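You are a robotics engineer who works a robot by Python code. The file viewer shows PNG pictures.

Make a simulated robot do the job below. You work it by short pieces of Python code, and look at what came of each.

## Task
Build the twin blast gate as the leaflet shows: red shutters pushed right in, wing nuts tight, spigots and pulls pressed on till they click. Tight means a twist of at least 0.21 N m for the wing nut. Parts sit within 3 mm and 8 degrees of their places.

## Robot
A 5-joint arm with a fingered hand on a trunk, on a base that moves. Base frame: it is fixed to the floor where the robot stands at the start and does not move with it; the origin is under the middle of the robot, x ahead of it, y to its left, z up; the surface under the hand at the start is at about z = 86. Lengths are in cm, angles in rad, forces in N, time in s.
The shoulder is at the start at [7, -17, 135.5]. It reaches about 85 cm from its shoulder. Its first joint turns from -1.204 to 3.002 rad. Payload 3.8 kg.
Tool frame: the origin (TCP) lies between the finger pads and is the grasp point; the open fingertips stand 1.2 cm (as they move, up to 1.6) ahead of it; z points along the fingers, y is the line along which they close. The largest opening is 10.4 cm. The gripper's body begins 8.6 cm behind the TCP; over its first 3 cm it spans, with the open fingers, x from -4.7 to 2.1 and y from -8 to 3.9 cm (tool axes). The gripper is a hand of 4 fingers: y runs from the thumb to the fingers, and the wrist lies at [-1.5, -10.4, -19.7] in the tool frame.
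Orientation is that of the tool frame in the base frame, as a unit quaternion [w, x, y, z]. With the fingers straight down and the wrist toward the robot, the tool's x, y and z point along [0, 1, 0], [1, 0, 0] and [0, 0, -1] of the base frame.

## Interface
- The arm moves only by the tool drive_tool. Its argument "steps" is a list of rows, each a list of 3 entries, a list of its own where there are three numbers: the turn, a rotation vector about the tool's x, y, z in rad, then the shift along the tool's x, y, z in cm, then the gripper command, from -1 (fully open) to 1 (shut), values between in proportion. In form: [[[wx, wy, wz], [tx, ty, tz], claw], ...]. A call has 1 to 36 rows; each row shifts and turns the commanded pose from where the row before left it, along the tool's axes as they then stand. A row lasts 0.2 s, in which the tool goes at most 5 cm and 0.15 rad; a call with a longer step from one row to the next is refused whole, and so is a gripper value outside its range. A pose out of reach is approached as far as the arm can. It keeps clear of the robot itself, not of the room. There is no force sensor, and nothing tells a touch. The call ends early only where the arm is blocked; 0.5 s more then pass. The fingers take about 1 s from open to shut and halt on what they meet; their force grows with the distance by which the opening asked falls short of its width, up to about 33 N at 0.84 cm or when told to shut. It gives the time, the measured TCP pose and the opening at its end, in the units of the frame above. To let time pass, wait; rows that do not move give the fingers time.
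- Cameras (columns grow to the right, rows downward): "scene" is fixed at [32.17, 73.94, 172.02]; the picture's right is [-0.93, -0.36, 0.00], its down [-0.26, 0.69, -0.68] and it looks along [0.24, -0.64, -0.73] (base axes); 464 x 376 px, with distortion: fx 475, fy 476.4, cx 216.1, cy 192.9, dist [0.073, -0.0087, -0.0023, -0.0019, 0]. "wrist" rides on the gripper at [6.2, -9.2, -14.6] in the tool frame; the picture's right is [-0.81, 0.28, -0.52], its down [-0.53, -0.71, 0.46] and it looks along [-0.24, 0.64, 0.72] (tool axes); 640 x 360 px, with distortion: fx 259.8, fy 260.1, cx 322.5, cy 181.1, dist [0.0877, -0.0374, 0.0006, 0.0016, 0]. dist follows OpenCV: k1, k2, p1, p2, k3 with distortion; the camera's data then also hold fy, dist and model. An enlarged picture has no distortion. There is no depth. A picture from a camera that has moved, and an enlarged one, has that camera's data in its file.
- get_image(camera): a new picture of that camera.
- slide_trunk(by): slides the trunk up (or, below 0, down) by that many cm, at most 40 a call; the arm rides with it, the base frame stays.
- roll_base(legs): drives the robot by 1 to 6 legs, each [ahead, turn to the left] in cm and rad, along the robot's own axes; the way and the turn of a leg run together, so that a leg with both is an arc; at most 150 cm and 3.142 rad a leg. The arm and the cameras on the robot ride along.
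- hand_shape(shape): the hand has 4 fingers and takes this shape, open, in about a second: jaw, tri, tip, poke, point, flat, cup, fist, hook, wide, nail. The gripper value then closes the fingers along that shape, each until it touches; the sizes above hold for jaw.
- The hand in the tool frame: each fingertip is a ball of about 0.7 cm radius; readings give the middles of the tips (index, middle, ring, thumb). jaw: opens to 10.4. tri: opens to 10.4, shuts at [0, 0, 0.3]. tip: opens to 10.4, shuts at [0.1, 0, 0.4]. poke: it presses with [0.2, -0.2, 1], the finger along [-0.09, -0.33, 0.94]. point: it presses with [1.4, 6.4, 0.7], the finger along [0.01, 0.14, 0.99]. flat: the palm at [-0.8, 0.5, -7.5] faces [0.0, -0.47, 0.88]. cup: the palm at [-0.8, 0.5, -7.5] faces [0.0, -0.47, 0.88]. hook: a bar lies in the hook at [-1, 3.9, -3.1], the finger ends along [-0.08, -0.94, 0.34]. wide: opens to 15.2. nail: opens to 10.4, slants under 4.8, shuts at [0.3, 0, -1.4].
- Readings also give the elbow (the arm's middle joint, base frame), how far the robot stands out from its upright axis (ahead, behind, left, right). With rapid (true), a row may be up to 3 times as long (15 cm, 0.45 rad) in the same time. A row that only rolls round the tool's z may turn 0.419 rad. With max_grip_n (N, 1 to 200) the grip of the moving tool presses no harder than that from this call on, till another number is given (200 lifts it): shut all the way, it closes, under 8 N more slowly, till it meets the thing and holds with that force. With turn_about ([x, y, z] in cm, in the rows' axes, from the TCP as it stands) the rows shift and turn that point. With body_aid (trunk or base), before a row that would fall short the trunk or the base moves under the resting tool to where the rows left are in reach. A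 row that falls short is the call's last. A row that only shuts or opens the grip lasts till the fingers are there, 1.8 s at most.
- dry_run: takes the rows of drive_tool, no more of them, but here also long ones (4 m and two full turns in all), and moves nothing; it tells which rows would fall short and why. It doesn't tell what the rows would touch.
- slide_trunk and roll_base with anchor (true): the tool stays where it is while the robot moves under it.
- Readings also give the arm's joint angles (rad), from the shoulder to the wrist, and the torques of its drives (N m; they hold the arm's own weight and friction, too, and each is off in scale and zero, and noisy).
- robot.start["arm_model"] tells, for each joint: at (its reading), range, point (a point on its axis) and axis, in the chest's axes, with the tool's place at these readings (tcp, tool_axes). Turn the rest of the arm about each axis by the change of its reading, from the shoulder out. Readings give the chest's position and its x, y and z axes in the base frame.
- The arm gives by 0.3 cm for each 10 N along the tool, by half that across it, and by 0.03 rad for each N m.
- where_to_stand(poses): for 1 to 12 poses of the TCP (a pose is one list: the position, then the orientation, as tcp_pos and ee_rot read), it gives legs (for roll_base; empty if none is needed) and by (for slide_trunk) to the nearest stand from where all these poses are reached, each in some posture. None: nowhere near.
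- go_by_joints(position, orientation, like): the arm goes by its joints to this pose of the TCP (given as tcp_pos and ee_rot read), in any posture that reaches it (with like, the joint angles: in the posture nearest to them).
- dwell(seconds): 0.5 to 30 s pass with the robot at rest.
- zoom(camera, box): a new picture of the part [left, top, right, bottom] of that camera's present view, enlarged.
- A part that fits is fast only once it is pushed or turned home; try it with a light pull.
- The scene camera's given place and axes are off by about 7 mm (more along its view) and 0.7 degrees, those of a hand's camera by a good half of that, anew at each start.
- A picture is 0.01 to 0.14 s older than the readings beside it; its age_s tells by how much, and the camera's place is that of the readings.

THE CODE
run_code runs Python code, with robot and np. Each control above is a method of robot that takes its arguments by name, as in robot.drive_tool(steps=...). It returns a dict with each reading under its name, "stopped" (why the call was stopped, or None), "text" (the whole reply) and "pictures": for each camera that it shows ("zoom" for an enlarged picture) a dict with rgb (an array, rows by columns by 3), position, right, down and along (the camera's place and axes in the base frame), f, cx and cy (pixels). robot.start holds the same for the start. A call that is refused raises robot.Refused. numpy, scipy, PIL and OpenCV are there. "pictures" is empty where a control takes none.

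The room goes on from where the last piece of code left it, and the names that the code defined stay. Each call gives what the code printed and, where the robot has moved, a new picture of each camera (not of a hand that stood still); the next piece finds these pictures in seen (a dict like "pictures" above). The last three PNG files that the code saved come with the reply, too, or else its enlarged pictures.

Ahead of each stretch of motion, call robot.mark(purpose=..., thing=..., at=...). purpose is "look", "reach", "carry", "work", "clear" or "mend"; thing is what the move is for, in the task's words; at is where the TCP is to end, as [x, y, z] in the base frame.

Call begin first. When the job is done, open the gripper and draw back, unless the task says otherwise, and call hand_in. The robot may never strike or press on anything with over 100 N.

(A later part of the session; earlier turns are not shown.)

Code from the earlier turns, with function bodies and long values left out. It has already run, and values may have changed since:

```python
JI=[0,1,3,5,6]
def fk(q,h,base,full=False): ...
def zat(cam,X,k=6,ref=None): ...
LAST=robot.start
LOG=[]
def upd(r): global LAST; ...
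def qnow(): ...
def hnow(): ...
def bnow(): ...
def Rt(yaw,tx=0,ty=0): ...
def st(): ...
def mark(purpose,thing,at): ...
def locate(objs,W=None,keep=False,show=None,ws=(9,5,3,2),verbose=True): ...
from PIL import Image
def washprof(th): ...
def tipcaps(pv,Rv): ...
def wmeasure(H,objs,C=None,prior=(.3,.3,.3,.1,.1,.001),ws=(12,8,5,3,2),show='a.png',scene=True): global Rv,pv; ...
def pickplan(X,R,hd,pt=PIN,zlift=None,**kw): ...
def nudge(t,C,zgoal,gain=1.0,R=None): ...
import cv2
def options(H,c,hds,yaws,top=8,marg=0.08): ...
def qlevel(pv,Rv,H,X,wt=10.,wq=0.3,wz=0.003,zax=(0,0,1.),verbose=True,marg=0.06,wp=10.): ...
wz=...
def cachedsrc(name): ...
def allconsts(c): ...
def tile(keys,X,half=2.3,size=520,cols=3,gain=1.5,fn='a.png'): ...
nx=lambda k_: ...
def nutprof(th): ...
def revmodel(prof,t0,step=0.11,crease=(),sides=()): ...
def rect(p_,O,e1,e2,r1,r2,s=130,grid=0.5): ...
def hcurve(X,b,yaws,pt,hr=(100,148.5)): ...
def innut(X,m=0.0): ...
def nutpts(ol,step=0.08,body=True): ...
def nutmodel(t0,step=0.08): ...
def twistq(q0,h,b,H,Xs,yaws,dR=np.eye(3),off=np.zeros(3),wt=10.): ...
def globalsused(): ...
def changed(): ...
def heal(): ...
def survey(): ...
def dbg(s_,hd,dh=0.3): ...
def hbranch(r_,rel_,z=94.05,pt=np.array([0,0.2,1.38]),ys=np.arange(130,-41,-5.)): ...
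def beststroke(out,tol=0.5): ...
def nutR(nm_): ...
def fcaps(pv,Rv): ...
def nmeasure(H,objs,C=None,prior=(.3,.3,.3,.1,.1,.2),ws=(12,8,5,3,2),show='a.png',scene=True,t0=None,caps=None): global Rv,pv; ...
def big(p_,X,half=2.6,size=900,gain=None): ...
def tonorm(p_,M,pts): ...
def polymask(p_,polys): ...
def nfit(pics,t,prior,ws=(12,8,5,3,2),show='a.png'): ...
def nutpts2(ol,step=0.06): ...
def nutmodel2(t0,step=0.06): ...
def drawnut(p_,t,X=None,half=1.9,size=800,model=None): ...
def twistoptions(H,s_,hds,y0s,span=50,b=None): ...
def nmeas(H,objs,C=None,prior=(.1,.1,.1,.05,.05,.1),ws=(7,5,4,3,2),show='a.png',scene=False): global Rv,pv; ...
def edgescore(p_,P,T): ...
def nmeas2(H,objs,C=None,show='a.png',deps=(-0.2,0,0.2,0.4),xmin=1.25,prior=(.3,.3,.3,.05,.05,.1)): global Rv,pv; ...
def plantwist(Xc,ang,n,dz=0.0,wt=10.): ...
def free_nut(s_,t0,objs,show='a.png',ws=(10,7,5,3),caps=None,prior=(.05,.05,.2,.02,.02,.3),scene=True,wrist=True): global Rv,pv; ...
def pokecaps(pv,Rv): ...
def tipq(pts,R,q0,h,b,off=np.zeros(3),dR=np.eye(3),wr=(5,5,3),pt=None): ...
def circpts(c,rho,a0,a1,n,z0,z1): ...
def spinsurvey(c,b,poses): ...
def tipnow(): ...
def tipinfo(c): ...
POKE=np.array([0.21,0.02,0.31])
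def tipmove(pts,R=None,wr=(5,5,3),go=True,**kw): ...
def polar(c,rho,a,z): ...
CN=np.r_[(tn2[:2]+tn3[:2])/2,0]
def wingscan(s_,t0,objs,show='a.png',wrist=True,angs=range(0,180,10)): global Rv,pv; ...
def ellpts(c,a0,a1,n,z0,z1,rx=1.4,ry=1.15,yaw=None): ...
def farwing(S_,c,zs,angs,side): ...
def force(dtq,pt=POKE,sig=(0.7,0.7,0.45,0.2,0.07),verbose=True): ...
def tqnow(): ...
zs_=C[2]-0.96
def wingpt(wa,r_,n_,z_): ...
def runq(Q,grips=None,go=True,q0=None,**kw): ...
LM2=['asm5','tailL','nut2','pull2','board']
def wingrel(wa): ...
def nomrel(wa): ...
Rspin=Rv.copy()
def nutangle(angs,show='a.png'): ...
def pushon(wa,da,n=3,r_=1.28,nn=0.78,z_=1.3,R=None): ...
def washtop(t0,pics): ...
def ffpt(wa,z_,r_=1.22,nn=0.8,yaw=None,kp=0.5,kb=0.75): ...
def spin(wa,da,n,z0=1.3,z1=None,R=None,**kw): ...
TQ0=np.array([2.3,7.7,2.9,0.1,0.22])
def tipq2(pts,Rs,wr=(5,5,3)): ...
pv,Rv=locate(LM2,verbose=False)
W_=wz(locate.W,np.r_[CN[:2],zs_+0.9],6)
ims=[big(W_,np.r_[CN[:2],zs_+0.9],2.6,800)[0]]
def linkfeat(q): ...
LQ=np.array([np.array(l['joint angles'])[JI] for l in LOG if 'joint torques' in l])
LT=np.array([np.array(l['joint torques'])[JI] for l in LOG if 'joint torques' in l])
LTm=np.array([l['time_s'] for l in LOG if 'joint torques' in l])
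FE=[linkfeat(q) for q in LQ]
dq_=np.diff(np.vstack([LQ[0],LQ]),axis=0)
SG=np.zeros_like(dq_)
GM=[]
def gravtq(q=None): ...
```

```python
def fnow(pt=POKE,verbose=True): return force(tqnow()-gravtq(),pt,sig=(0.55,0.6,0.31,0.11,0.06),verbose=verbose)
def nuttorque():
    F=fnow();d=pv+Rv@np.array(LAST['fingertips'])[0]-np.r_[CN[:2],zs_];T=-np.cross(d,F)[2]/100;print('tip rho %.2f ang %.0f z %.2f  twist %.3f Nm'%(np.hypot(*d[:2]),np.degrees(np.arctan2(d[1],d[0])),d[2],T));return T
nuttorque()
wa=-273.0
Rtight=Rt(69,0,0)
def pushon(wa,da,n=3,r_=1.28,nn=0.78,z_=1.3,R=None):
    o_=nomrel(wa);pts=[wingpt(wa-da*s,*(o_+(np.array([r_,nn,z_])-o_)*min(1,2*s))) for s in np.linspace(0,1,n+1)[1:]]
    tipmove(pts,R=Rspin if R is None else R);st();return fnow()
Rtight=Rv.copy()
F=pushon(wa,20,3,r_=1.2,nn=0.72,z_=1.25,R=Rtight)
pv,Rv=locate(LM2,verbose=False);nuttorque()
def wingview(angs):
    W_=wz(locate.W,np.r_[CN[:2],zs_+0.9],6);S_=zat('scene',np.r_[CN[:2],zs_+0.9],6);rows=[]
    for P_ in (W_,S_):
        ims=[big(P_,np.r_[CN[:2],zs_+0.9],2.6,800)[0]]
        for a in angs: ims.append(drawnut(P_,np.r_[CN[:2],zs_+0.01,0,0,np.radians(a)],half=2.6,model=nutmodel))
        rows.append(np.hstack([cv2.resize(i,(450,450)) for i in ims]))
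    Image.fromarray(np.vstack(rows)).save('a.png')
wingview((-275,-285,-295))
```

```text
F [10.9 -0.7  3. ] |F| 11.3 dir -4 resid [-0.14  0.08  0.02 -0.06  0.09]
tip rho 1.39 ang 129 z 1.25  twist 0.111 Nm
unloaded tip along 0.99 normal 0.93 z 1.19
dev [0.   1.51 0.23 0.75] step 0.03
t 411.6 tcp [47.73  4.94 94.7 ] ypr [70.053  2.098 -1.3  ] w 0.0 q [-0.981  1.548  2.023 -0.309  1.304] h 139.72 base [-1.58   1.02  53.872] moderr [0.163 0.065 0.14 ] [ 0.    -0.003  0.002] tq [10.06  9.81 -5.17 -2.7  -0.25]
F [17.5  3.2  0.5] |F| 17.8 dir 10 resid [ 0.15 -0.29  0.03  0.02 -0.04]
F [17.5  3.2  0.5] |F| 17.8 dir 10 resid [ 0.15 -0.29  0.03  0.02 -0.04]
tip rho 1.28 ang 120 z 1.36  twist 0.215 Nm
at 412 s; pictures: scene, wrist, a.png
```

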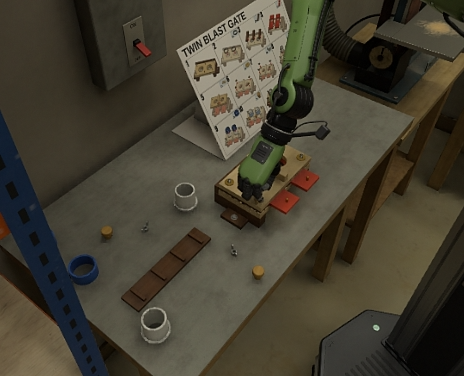

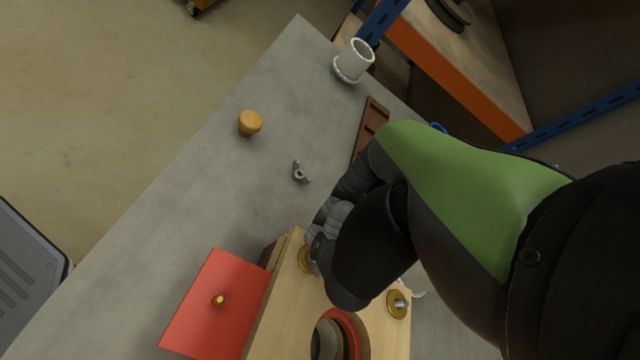

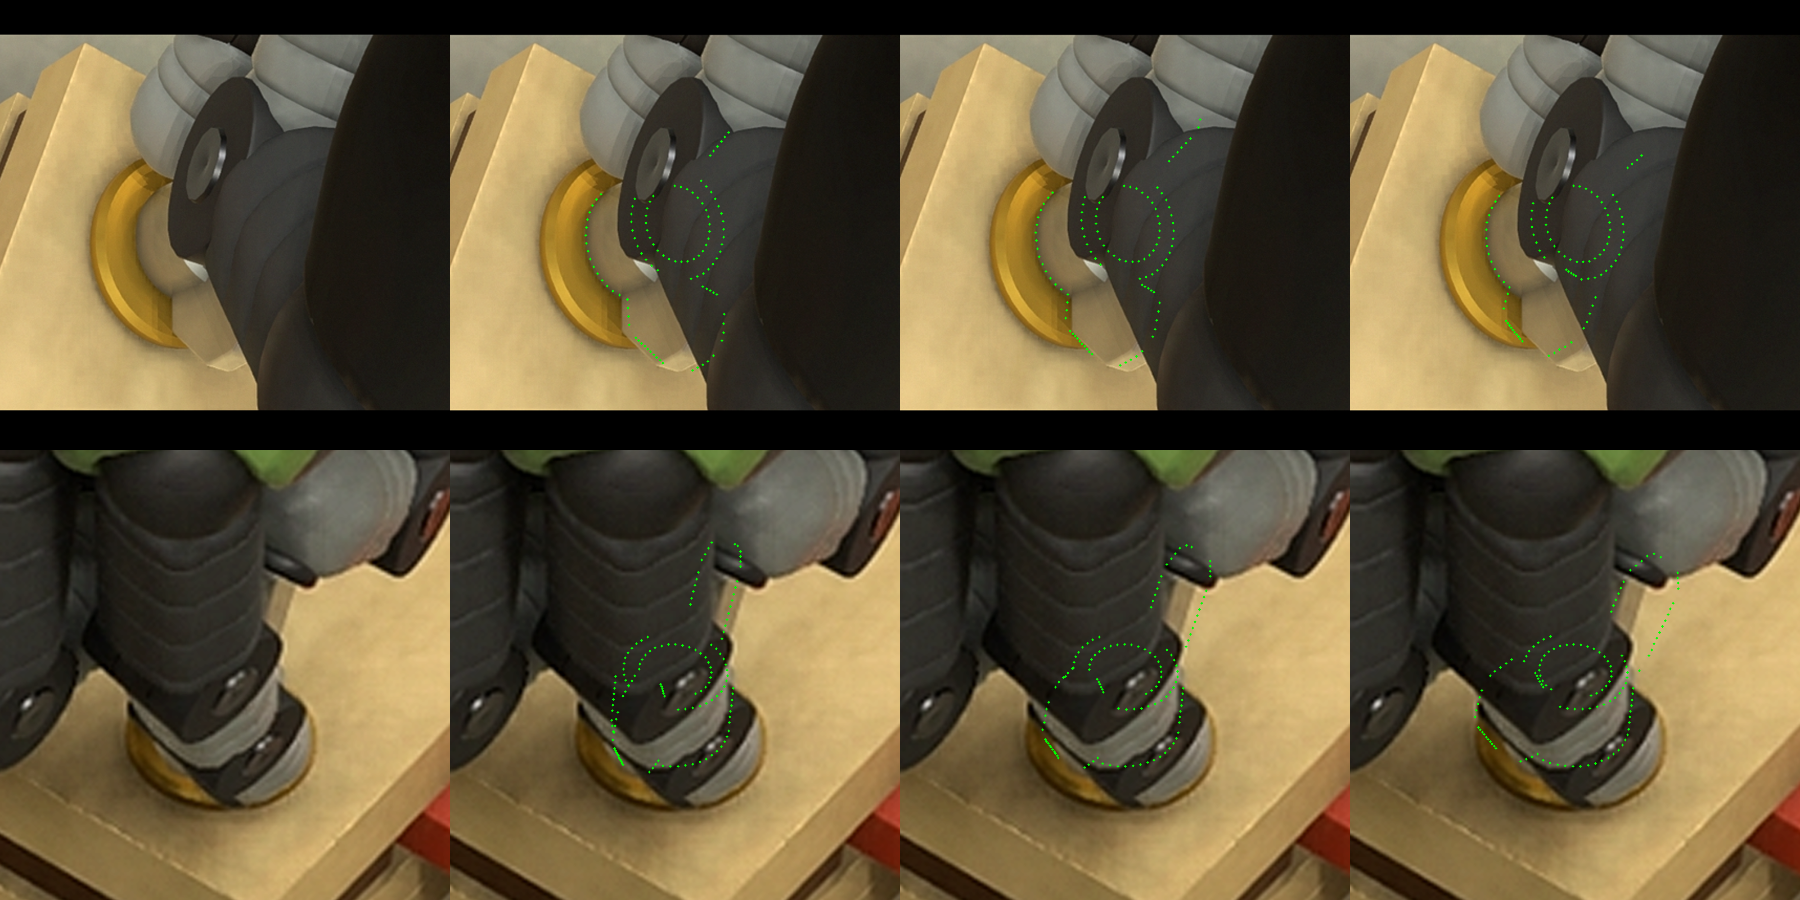

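```python
wa=-280.0
F=pushon(wa,22,3,r_=1.22,nn=0.72,z_=1.27,R=Rtight)
pv,Rv=locate(LM2,verbose=False);nuttorque()
wingview((-280,-288,-296))
```

```text
unloaded tip along 1.22 normal 0.77 z 1.18
dev [0.   1.82 0.19 0.79] step 0.01
t 412.8 tcp [48.05  5.16 94.83] ypr [70.059  2.158 -0.961] w 0.0 q [-0.981  1.557  2.011 -0.291  1.318] h 139.68 base [-1.61   1.32  53.892] moderr [ 0.251 -0.094  0.274] [-0.002 -0.004  0.002] tq [11.79 10.93 -7.39 -3.78 -0.48]
F [22.  -1.7  9.2] |F| 23.9 dir -4 resid [ 0.19 -0.24 -0.01  0.06 -0.1 ]
F [22.  -1.7  9.2] |F| 23.9 dir -4 resid [ 0.19 -0.24 -0.01  0.06 -0.1 ]
tip rho 1.36 ang 110 z 1.58  twist 0.273 Nm
at 413 s; pictures: scene, wrist, a.png
```

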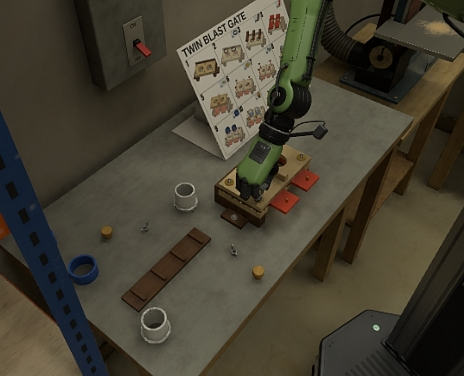

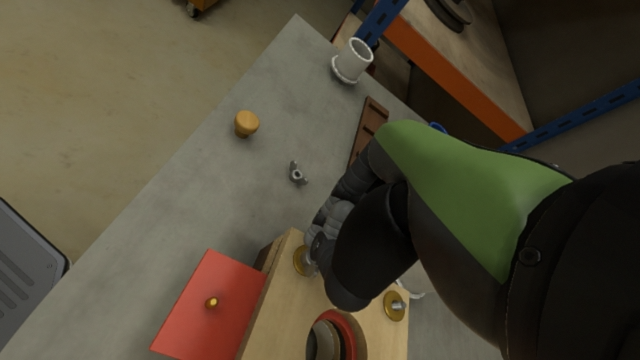

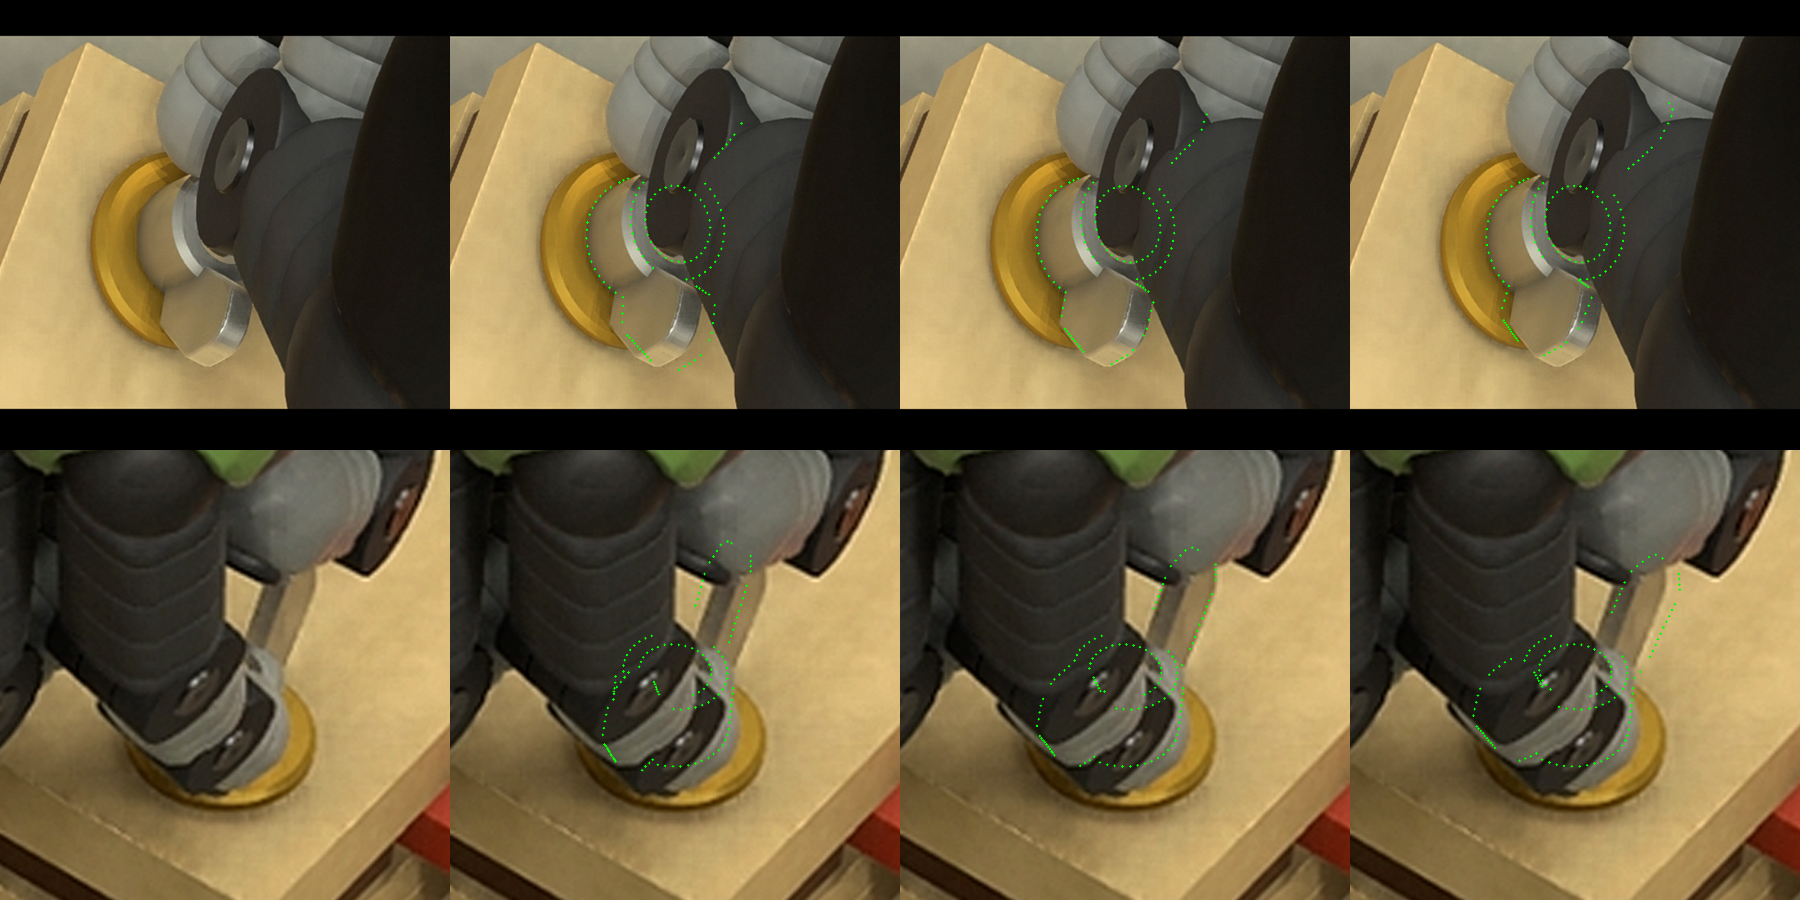

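```python
wa=-289.0
def tipshift(d,n=3,R=None,**kw):
    X=tipnow();tipmove([X+np.array(d)*s for s in np.linspace(0,1,n+1)[1:]],R=Rv if R is None else R,**kw);st()
def wdir(wa,al=0,fw=0,up=0):
    e=np.array([np.cos(np.radians(wa)),np.sin(np.radians(wa)),0]);return al*e-fw*np.cross([0,0,1],e)+np.array([0,0,up])
def nuttorque(wa=None):
    F=fnow();d=pv+Rv@np.array(LAST['fingertips'])[0]-np.r_[CN[:2],zs_]
    al=d@wdir(wa,1);nm=-d@wdir(wa,0,1);Fn=F@wdir(wa,0,1);Fa=F@wdir(wa,1);T=(Fn*al+Fa*0.145)/100
    print('tip along %.2f normal %.2f z %.2f | Fn %.1f Fa %.1f Fz %.1f | twist %.3f Nm'%(al,nm,d[2],Fn,Fa,F[2],T));return T
nuttorque(wa)
tipshift(wdir(wa-4,0.0,0.42,-0.33),3)
pv,Rv=locate(LM2,verbose=False);nuttorque(wa-7)
wingview((-290,-296,-302))
```

```text
F [22.  -1.7  9.2] |F| 23.9 dir -4 resid [ 0.19 -0.24 -0.01  0.06 -0.1 ]
tip along 1.06 normal 0.84 z 1.58 | Fn 21.3 Fa 5.5 Fz 9.2 | twist 0.234 Nm
dev [0.   1.73 0.3  0.19] step 0.02
t 413.9 tcp [48.18  5.47 94.68] ypr [70.188  0.22  -0.736] w 0.0 q [-0.956  1.511  1.993 -0.26   1.279] h 139.65 base [-1.78  1.38 53.9 ] moderr [ 0.207 -0.088  0.188] [-0.003 -0.005  0.003] tq [  6.17  10.62 -10.24  -5.17  -0.91]
F [ 20.6 -20.3  16.6] |F| 33.3 dir -44 resid [ 0.09  0.21 -0.1   0.13 -0.18]
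tip along 0.72 normal 0.89 z 1.68 | Fn 27.4 Fa -9.2 Fz 16.6 | twist 0.183 Nm
at 414 s; pictures: scene, wrist, a.png
```

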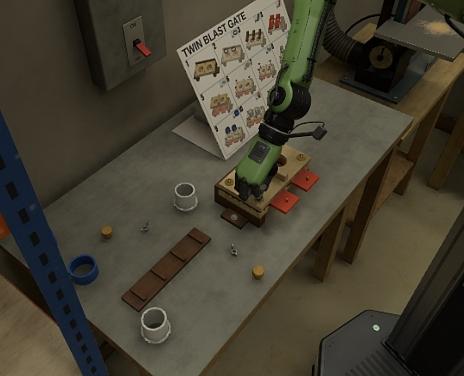

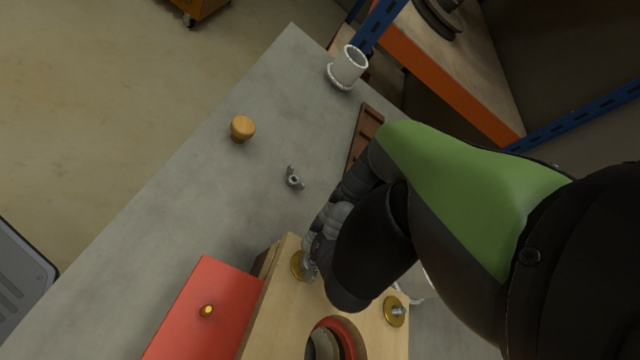

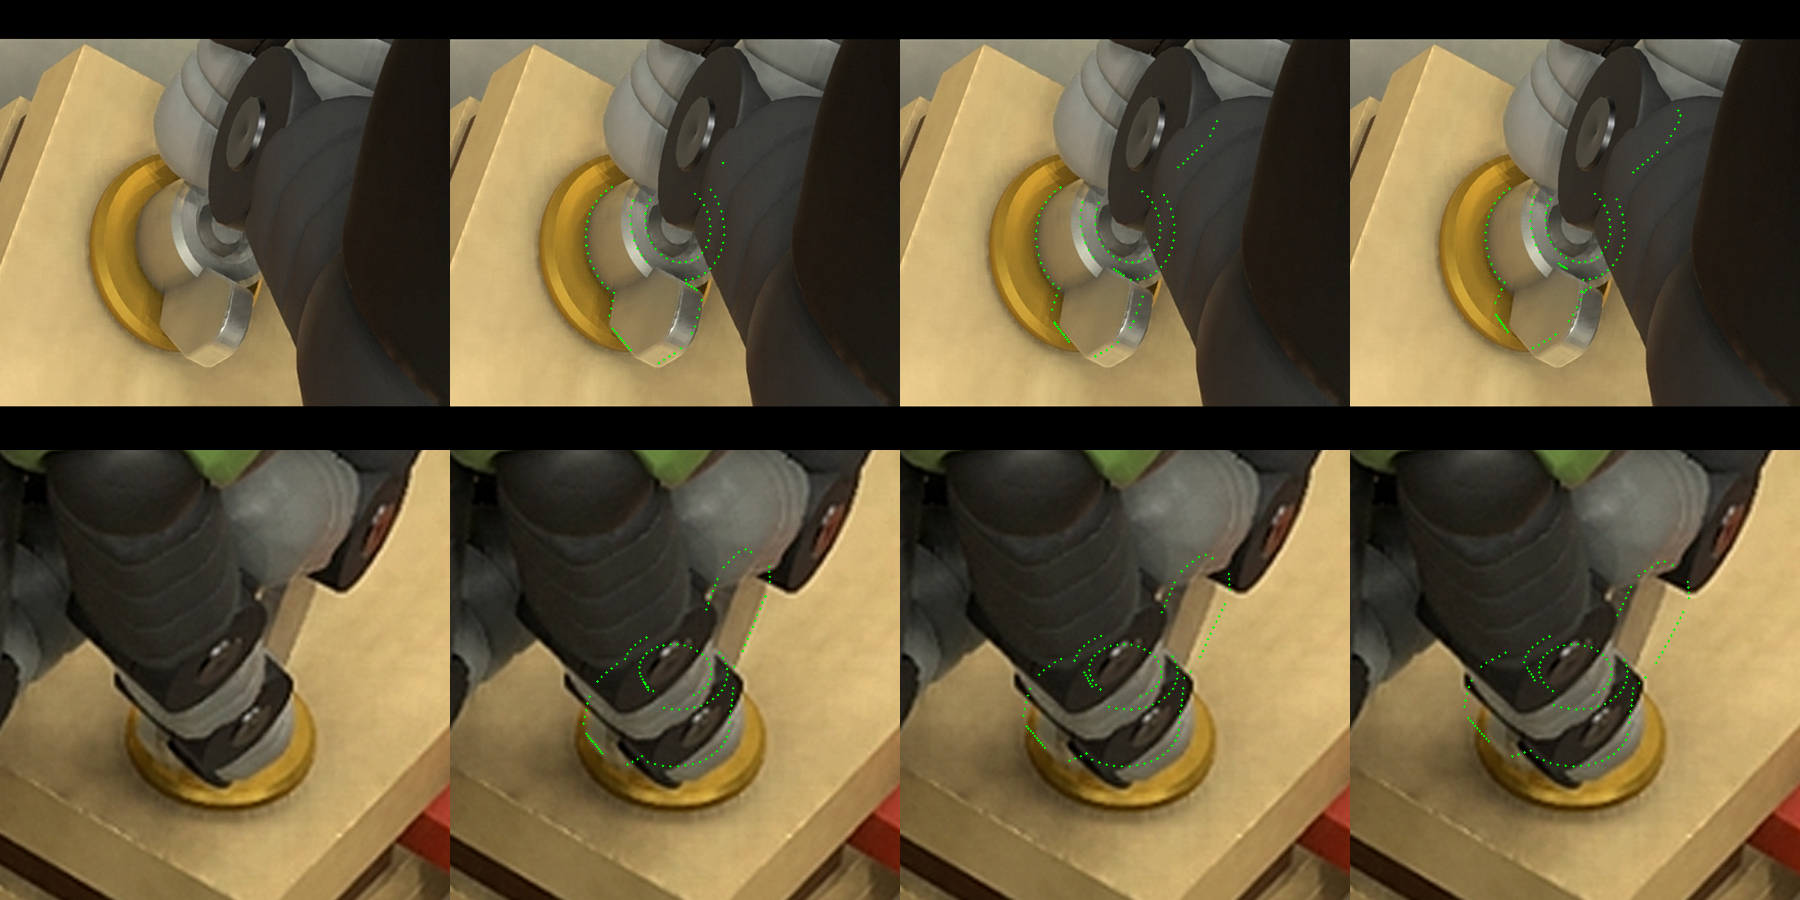

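```python
print(LAST['fingertips'][0])
p_,R_,pts_,axs_=fk(qnow(),hnow(),bnow(),True)
X_=p_+R_@np.array(LAST['fingertips'][0]);J_=np.cross(axs_,X_-pts_)/100
print(J_.round(3));print(axs_.round(2))
sg_=np.array((0.55,0.6,0.31,0.11,0.06))
Cv=np.linalg.inv((J_/sg_[:,None]).T@(J_/sg_[:,None]));print('sd',np.sqrt(np.diag(Cv)).round(1));w_,v_=np.linalg.eigh(Cv);print(np.sqrt(w_).round(1));print(v_.round(2))
for l in LOG[-4:]:
    q_=np.array(l['joint angles'])[JI];d_=np.array(l['joint torques'])[JI]-gravtq(q_);print(d_.round(2),l['fingertips'][0],l['tcp_pos'],l['chest position'])
    for sig in [(0.55,0.6,0.31,0.11,0.06),(0.6,0.6,0.7,0.5,0.3)]:
        p_,R_,pts_,axs_=fk(q_,hnow(),bnow(),True);X_=p_+R_@np.array(l['fingertips'][0])+wdir(-288,0,0.7);J_=np.cross(axs_,X_-pts_)/100;s_=np.array(sig)
        F=np.linalg.lstsq(J_/s_[:,None],d_/s_,rcond=None)[0];print('   ',F.round(1),(d_-J_@F).round(2))
```

```text
[0.38, -0.88, -0.16]
[[ 0.265  0.364  0.247]
 [ 0.146  0.103  0.119]
 [-0.418  0.241  0.122]
 [-0.177  0.113  0.04 ]
 [-0.034  0.028  0.011]]
[[ 0.81 -0.59  0.  ]
 [-0.34 -0.47  0.82]
 [ 0.53  0.62  0.58]
 [ 0.53  0.62  0.58]
 [ 0.21  0.56 -0.8 ]]
sd [1.2 4.8 7.7]
[0.4 1.  9.1]
[[-0.83  0.55 -0.11]
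 [ 0.52  0.68 -0.52]
 [ 0.22  0.49  0.85]]
[ 3.24  1.74 -4.56 -2.12 -0.23] [0.22, 0.05, 0.24] [47.24, 4.68, 94.73] [-1.62, 1.07, 139.75]
    [10.7 -1.   3.1] [-0.05  0.09 -0.   -0.06  0.11]
    [10.6 -1.7  4.3] [-0.03  0.06 -0.02 -0.02  0.11]
[ 6.14  2.49 -6.75 -2.88 -0.48] [0.21, -0.23, 0.14] [47.73, 4.94, 94.7] [-1.58, 1.02, 139.72]
    [17.7  3.5 -0. ] [ 0.13 -0.37  0.04 -0.03  0.03]
    [18.4  6.9 -5.5] [ 0.08 -0.21  0.12 -0.16  0.  ]
[ 7.76  3.58 -8.9  -3.96 -0.71] [0.35, -0.25, 0.0] [48.05, 5.16, 94.83] [-1.61, 1.32, 139.68]
    [22.3 -0.8  7.9] [ 0.12 -0.31  0.04  0.01 -0.04]
    [23.   2.8  2.3] [ 0.07 -0.16  0.1  -0.11 -0.06]
[  2.43   2.97 -11.83  -5.38  -1.15] [0.38, -0.88, -0.16] [48.18, 5.47, 94.68] [-1.78, 1.38, 139.65]
    [ 21.4 -18.3  13.8] [-0.04  0.09 -0.02  0.05 -0.06]
    [ 21.3 -19.3  15.3] [-0.01  0.03 -0.03  0.07 -0.05]
at 414 s; pictures: none, as the robot has not moved
```

```python
wa=-288.0
mark('work','wing nut',[47.4,5.0,94.8])
tipshift(wdir(wa,-0.15,-1.25,0.15),3)
pv,Rv=locate(LM2,verbose=False);nuttorque(wa);nomrel(wa);print(LAST['fingertips'][0])
wingview((-283,-288,-293))
```

```text
dev [0.   0.23 0.01 0.06] step 0.02
t 414.8 tcp [48.12  5.26 94.68] ypr [69.827  0.303 -1.568] w 0.0 q [-0.955  1.504  2.019 -0.304  1.264] h 139.67 base [-1.34  1.18 53.83] moderr [ 0.029 -0.078  0.086] [ 0.001 -0.002  0.002] tq [ 3.    7.28 -1.49 -1.33 -0.11]
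F [ 4.3 -7.   2.2] |F| 8.5 dir -59 resid [ 0.21 -0.47  0.06  0.02 -0.06]
tip along 0.85 normal 0.90 z 1.44 | Fn 6.2 Fa -5.3 Fz 2.2 | twist 0.045 Nm
unloaded tip along 1.55 normal 0.64 z 1.18
[0.43, -0.69, 0.05]
at 415 s; pictures: scene, wrist, a.png
```

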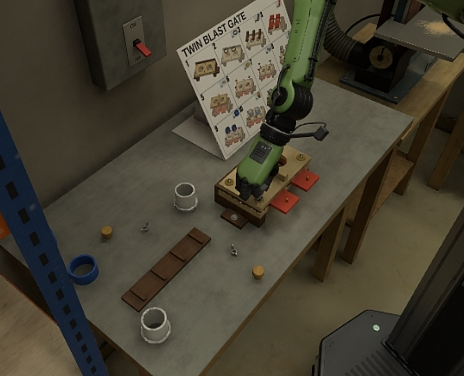

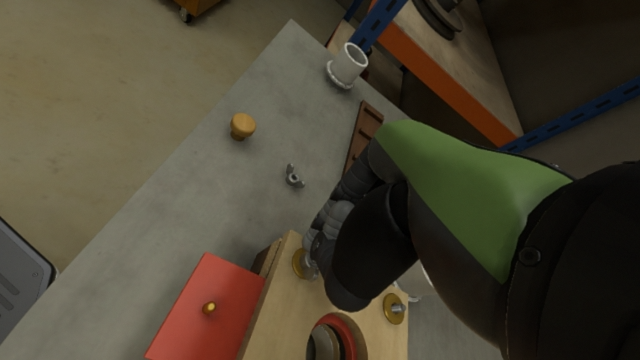

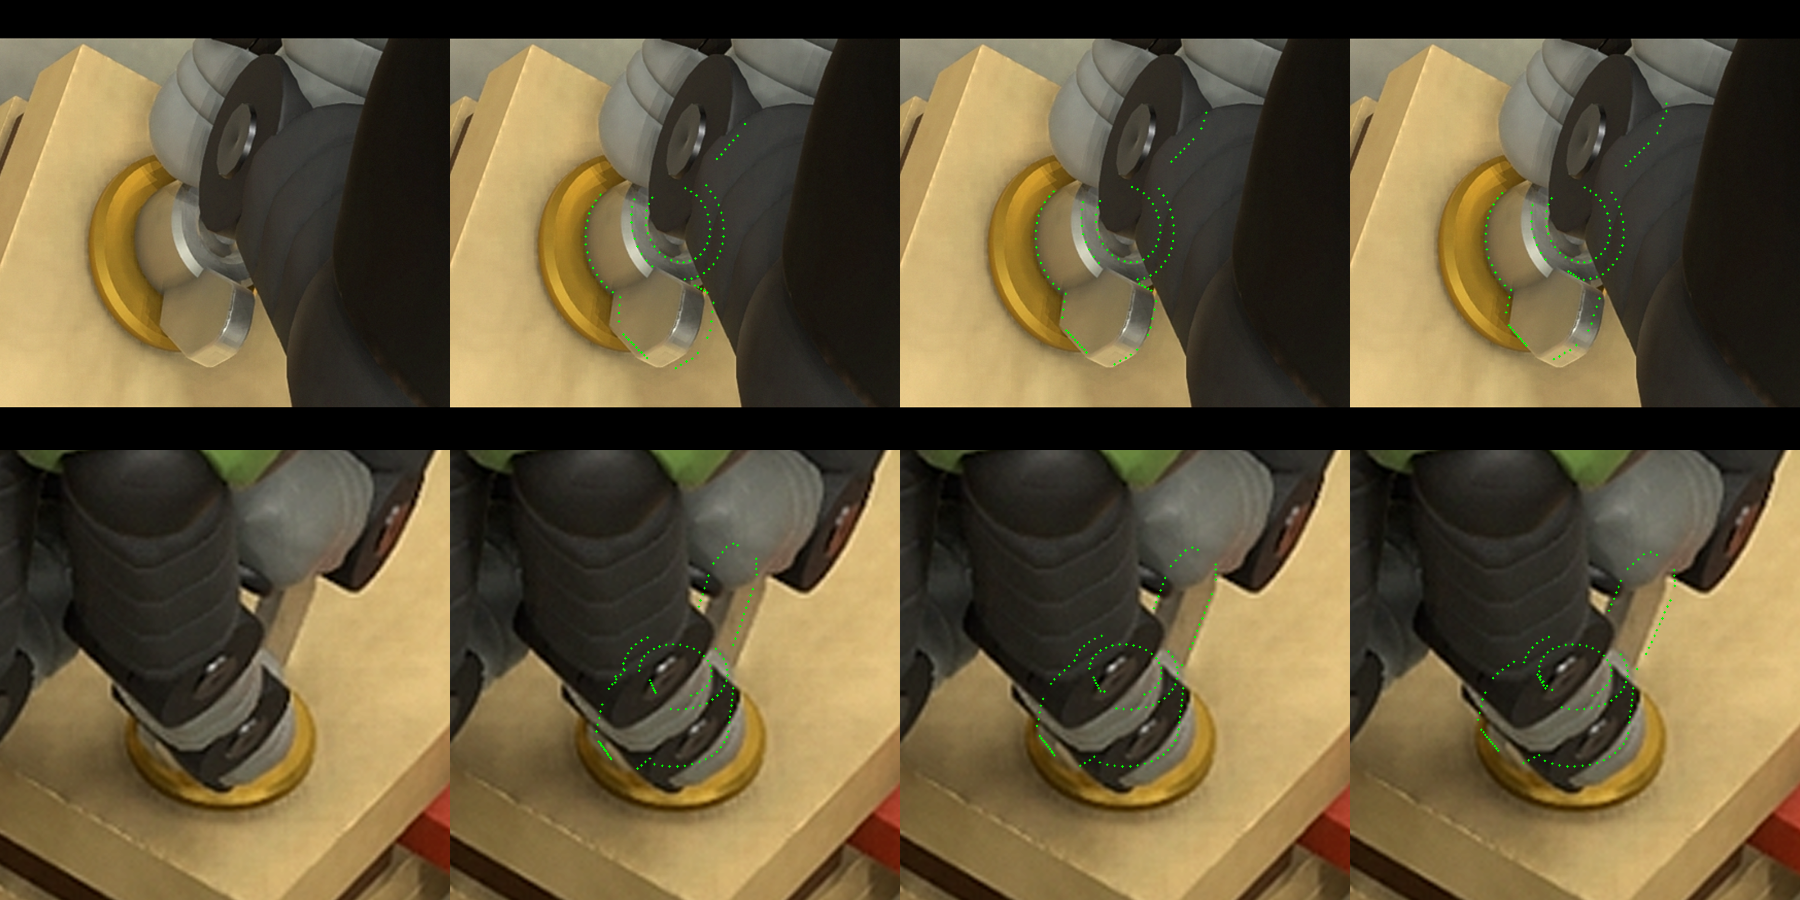

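```python
tipshift(wdir(wa,-0.1,-0.85,0.05),3)
pv,Rv=locate(LM2,verbose=False);nuttorque(wa);nomrel(wa);print(LAST['fingertips'][0])
wingview((-283,-288,-293))
```

```text
dev [0.   0.26 0.01 0.08] step 0.01
t 415.9 tcp [47.52  5.25 94.52] ypr [69.706  0.692 -1.987] w 0.0 q [-0.958  1.494  2.044 -0.335  1.25 ] h 139.72 base [-1.15   1.12  53.864] moderr [-0.088 -0.048 -0.129] [-0.003 -0.001 -0.   ] tq [3.07 7.55 1.82 0.27 0.27]
F [-0.3  0.7 -2.1] |F| 2.3 dir 113 resid [-0.1   0.27 -0.03 -0.    0.02]
tip along 0.97 normal 1.22 z 1.29 | Fn -0.5 Fa 0.6 Fz -2.1 | twist -0.004 Nm
unloaded tip along 1.36 normal 1.11 z 1.07
[0.29, -0.38, 0.09]
at 416 s; pictures: scene, wrist, a.png
```

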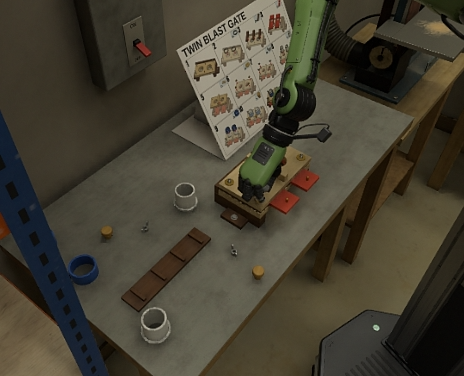

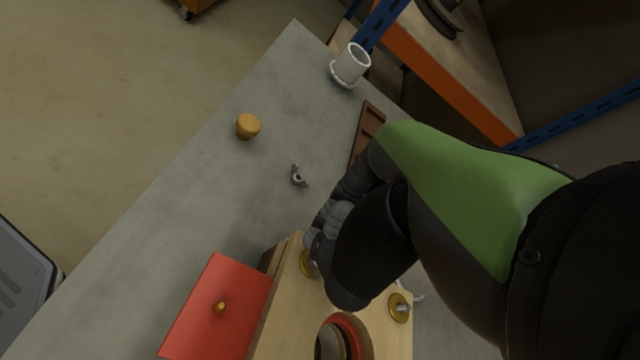

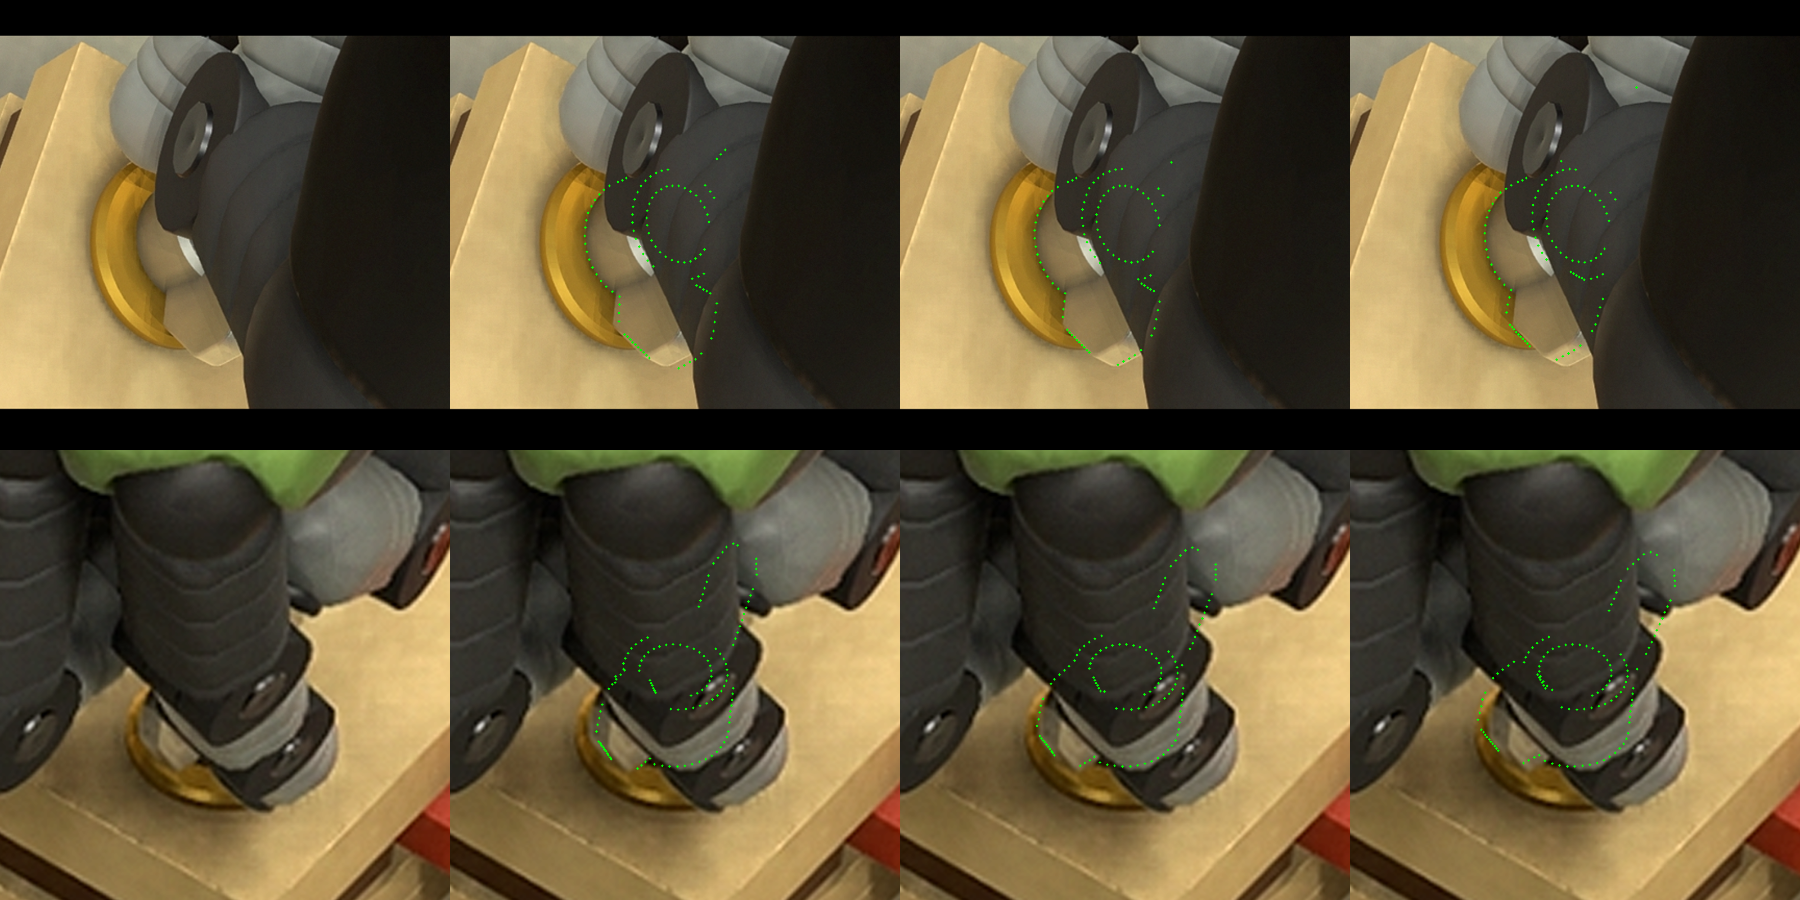

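```python
wa=-287.0
X_=tipnow()
d0=wdir(wa,0.42,0.15,-0.05);d1=d0+wdir(wa,0,0.25,0)
pts=[X_+d0*0.6,X_+d0,X_+d1]+[X_+d1+wdir(wa-4,-0.12,1.45,-0.2)*s for s in (0.33,0.67,1)]
tipmove(pts,R=Rv);st()
pv,Rv=locate(LM2,verbose=False);nuttorque(wa-6);print(LAST['fingertips'][0])
wingview((-288,-294,-300))
```

```text
dev [0.   2.07 0.34 0.3 ] step 0.03
t 417.7 tcp [49.36  4.91 94.47] ypr [69.722 -0.282 -1.58 ] w 0.0 q [-0.946  1.496  1.974 -0.258  1.257] h 139.71 base [-1.24   1.08  53.838] moderr [-0.035  0.009  0.084] [ 0.001 -0.001  0.   ] tq [3.49 7.59 1.81 0.36 0.23]
F [-0.5  0.7 -1.3] |F| 1.6 dir 127 resid [ 0.05 -0.06  0.01  0.02 -0.03]
tip along 1.59 normal -0.59 z 0.84 | Fn -0.8 Fa 0.5 Fz -1.3 | twist -0.012 Nm
[0.22, 0.02, 0.28]
at 418 s; pictures: scene, wrist, a.png
```

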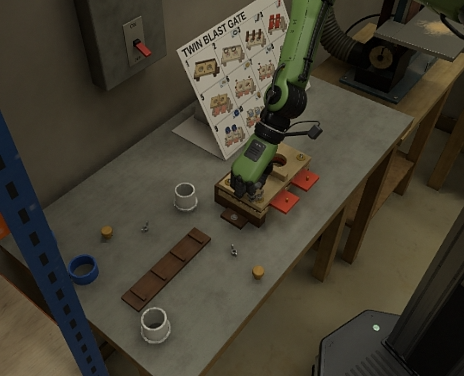

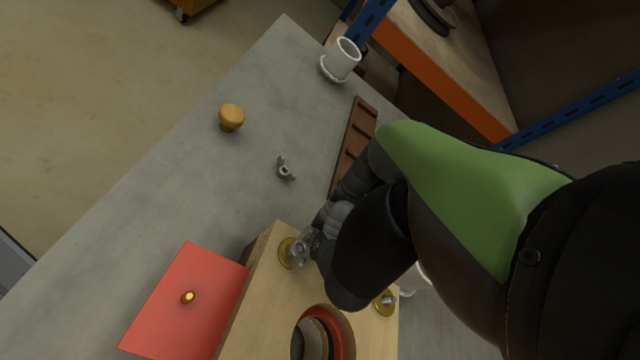

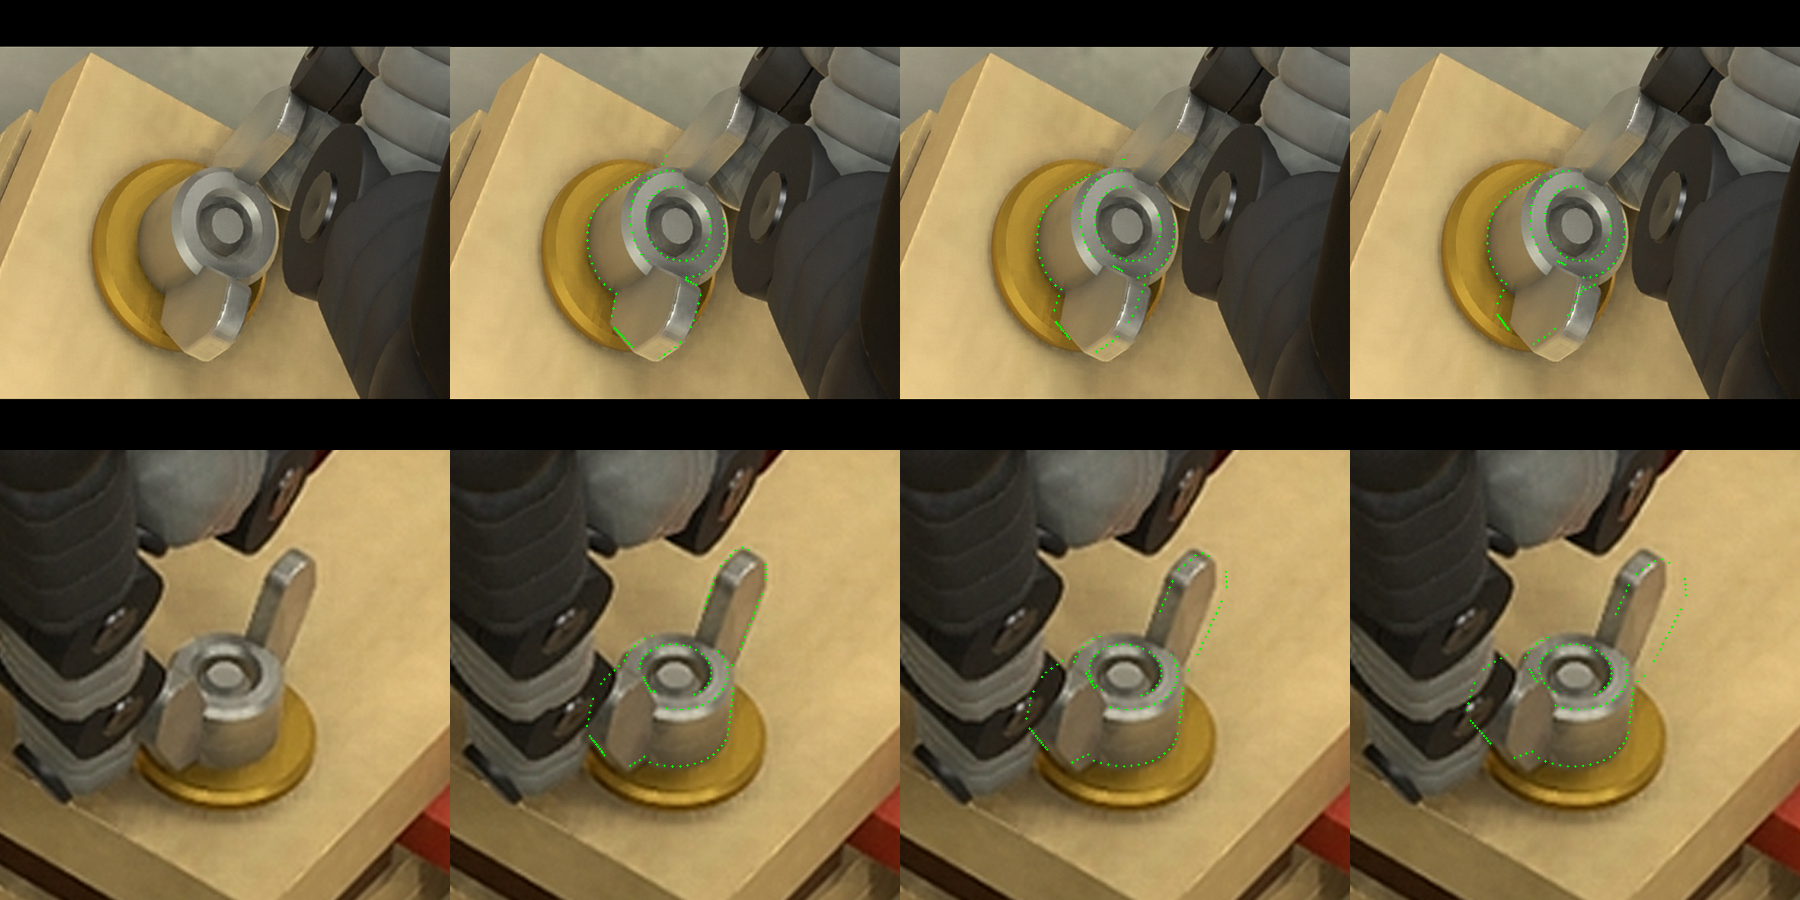

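```python
wa=-288.0
mark('mend','wing nut',[47.4,4.9,94.6])
way=[(1.95,-0.85,0.95),(2.5,-0.45,1.0),(2.6,0.3,1.0),(2.15,1.0,1.0),(1.5,1.15,1.0),(1.12,1.05,1.0)]
tipmove([wingpt(wa,*w_) for w_ in way],R=Rv);st()
pv,Rv=locate(LM2,verbose=False);nuttorque(wa);print(LAST['fingertips'][0])
wingview((-288,))
```

```text
dev [0.   4.47 1.63 0.7 ] step 0.07
t 419.4 tcp [47.58  4.97 94.41] ypr [69.476  0.893 -2.141] w 0.0 q [-0.962  1.499  2.042 -0.342  1.255] h 139.65 base [-1.33   1.05  53.872] moderr [-0.005 -0.045 -0.079] [0.002 0.    0.001] tq [3.08 6.83 1.76 0.28 0.26]
F [-0.2  1.9 -4.8] |F| 5.1 dir 96 resid [ 0.08 -0.26  0.03 -0.02  0.01]
tip along 1.31 normal 1.07 z 1.00 | Fn -0.8 Fa 1.8 Fz -4.8 | twist -0.008 Nm
[0.27, 0.12, 0.28]
at 419 s; pictures: scene, wrist, a.png
```

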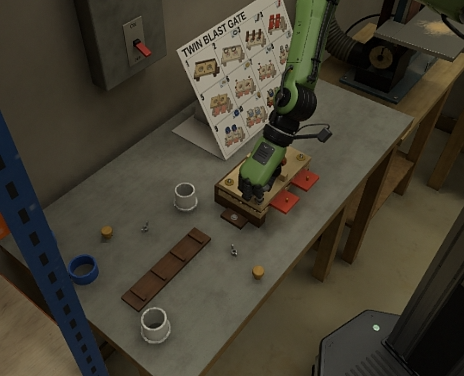

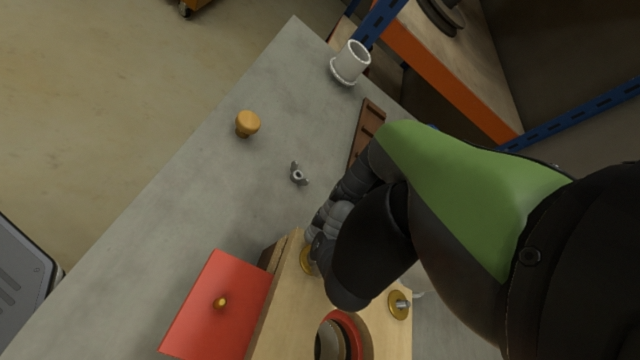

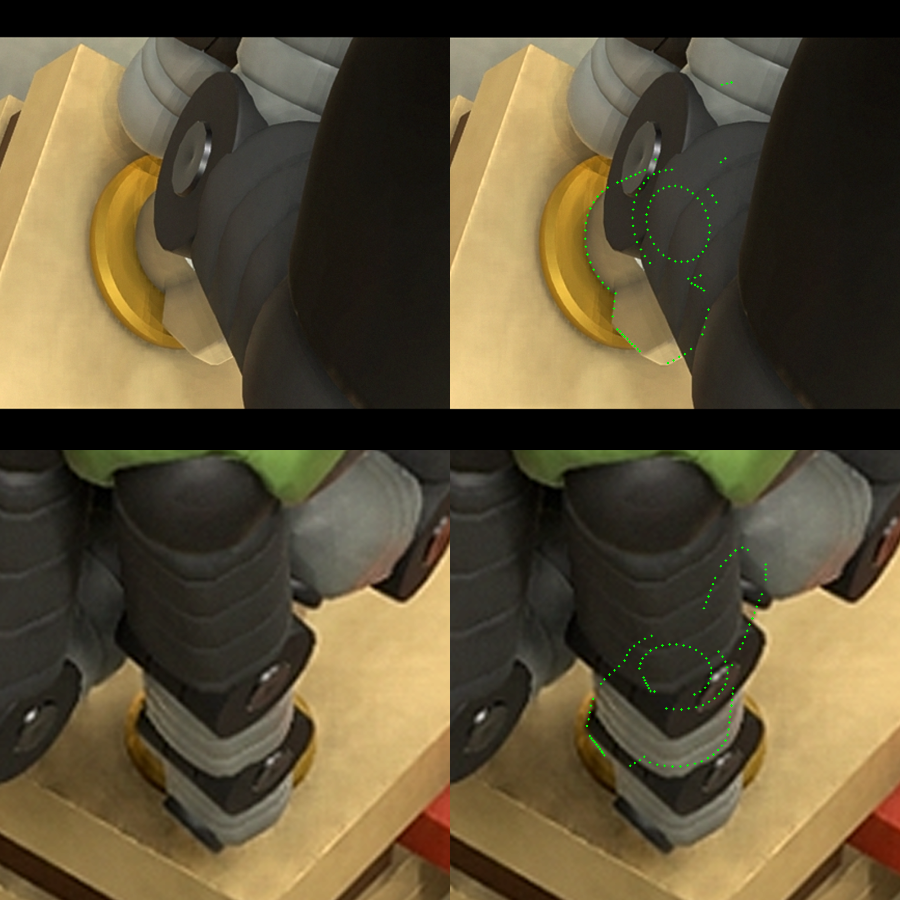

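```python
mark('work','wing nut',[48.2,4.6,94.6])
X_=tipnow()
d0=wdir(wa,-0.28,0.15,0.05)
pts=[X_+d0]+[X_+d0+wdir(wa-3,-0.2,1.55,-0.15)*s for s in (0.25,0.5,0.75,1)]
tipmove(pts,R=Rv);st()
pv,Rv=locate(LM2,verbose=False);nuttorque(wa-3);print(LAST['fingertips'][0])
wingview((-288,-294,-300))
```

```text
dev [0.   3.55 1.3  3.13] step 0.04
t 420.9 tcp [47.83  4.67 94.59] ypr [66.543  3.548 -3.782] w 0.0 q [-0.988  1.548  2.058 -0.414  1.328] h 139.76 base [-1.55   1.43  53.929] moderr [ 0.064 -0.039  0.029] [-0.004 -0.004  0.001] tq [ 5.57  9.42 -8.73 -4.68 -0.62]
F [ 18.9 -11.7   4.4] |F| 22.7 dir -32 resid [-0.12  0.4  -0.04  0.02 -0.01]
tip along 1.00 normal 0.81 z 1.01 | Fn 21.9 Fa -4.1 Fz 4.4 | twist 0.212 Nm
[0.35, 0.28, 0.39]
at 421 s; pictures: scene, wrist, a.png
```

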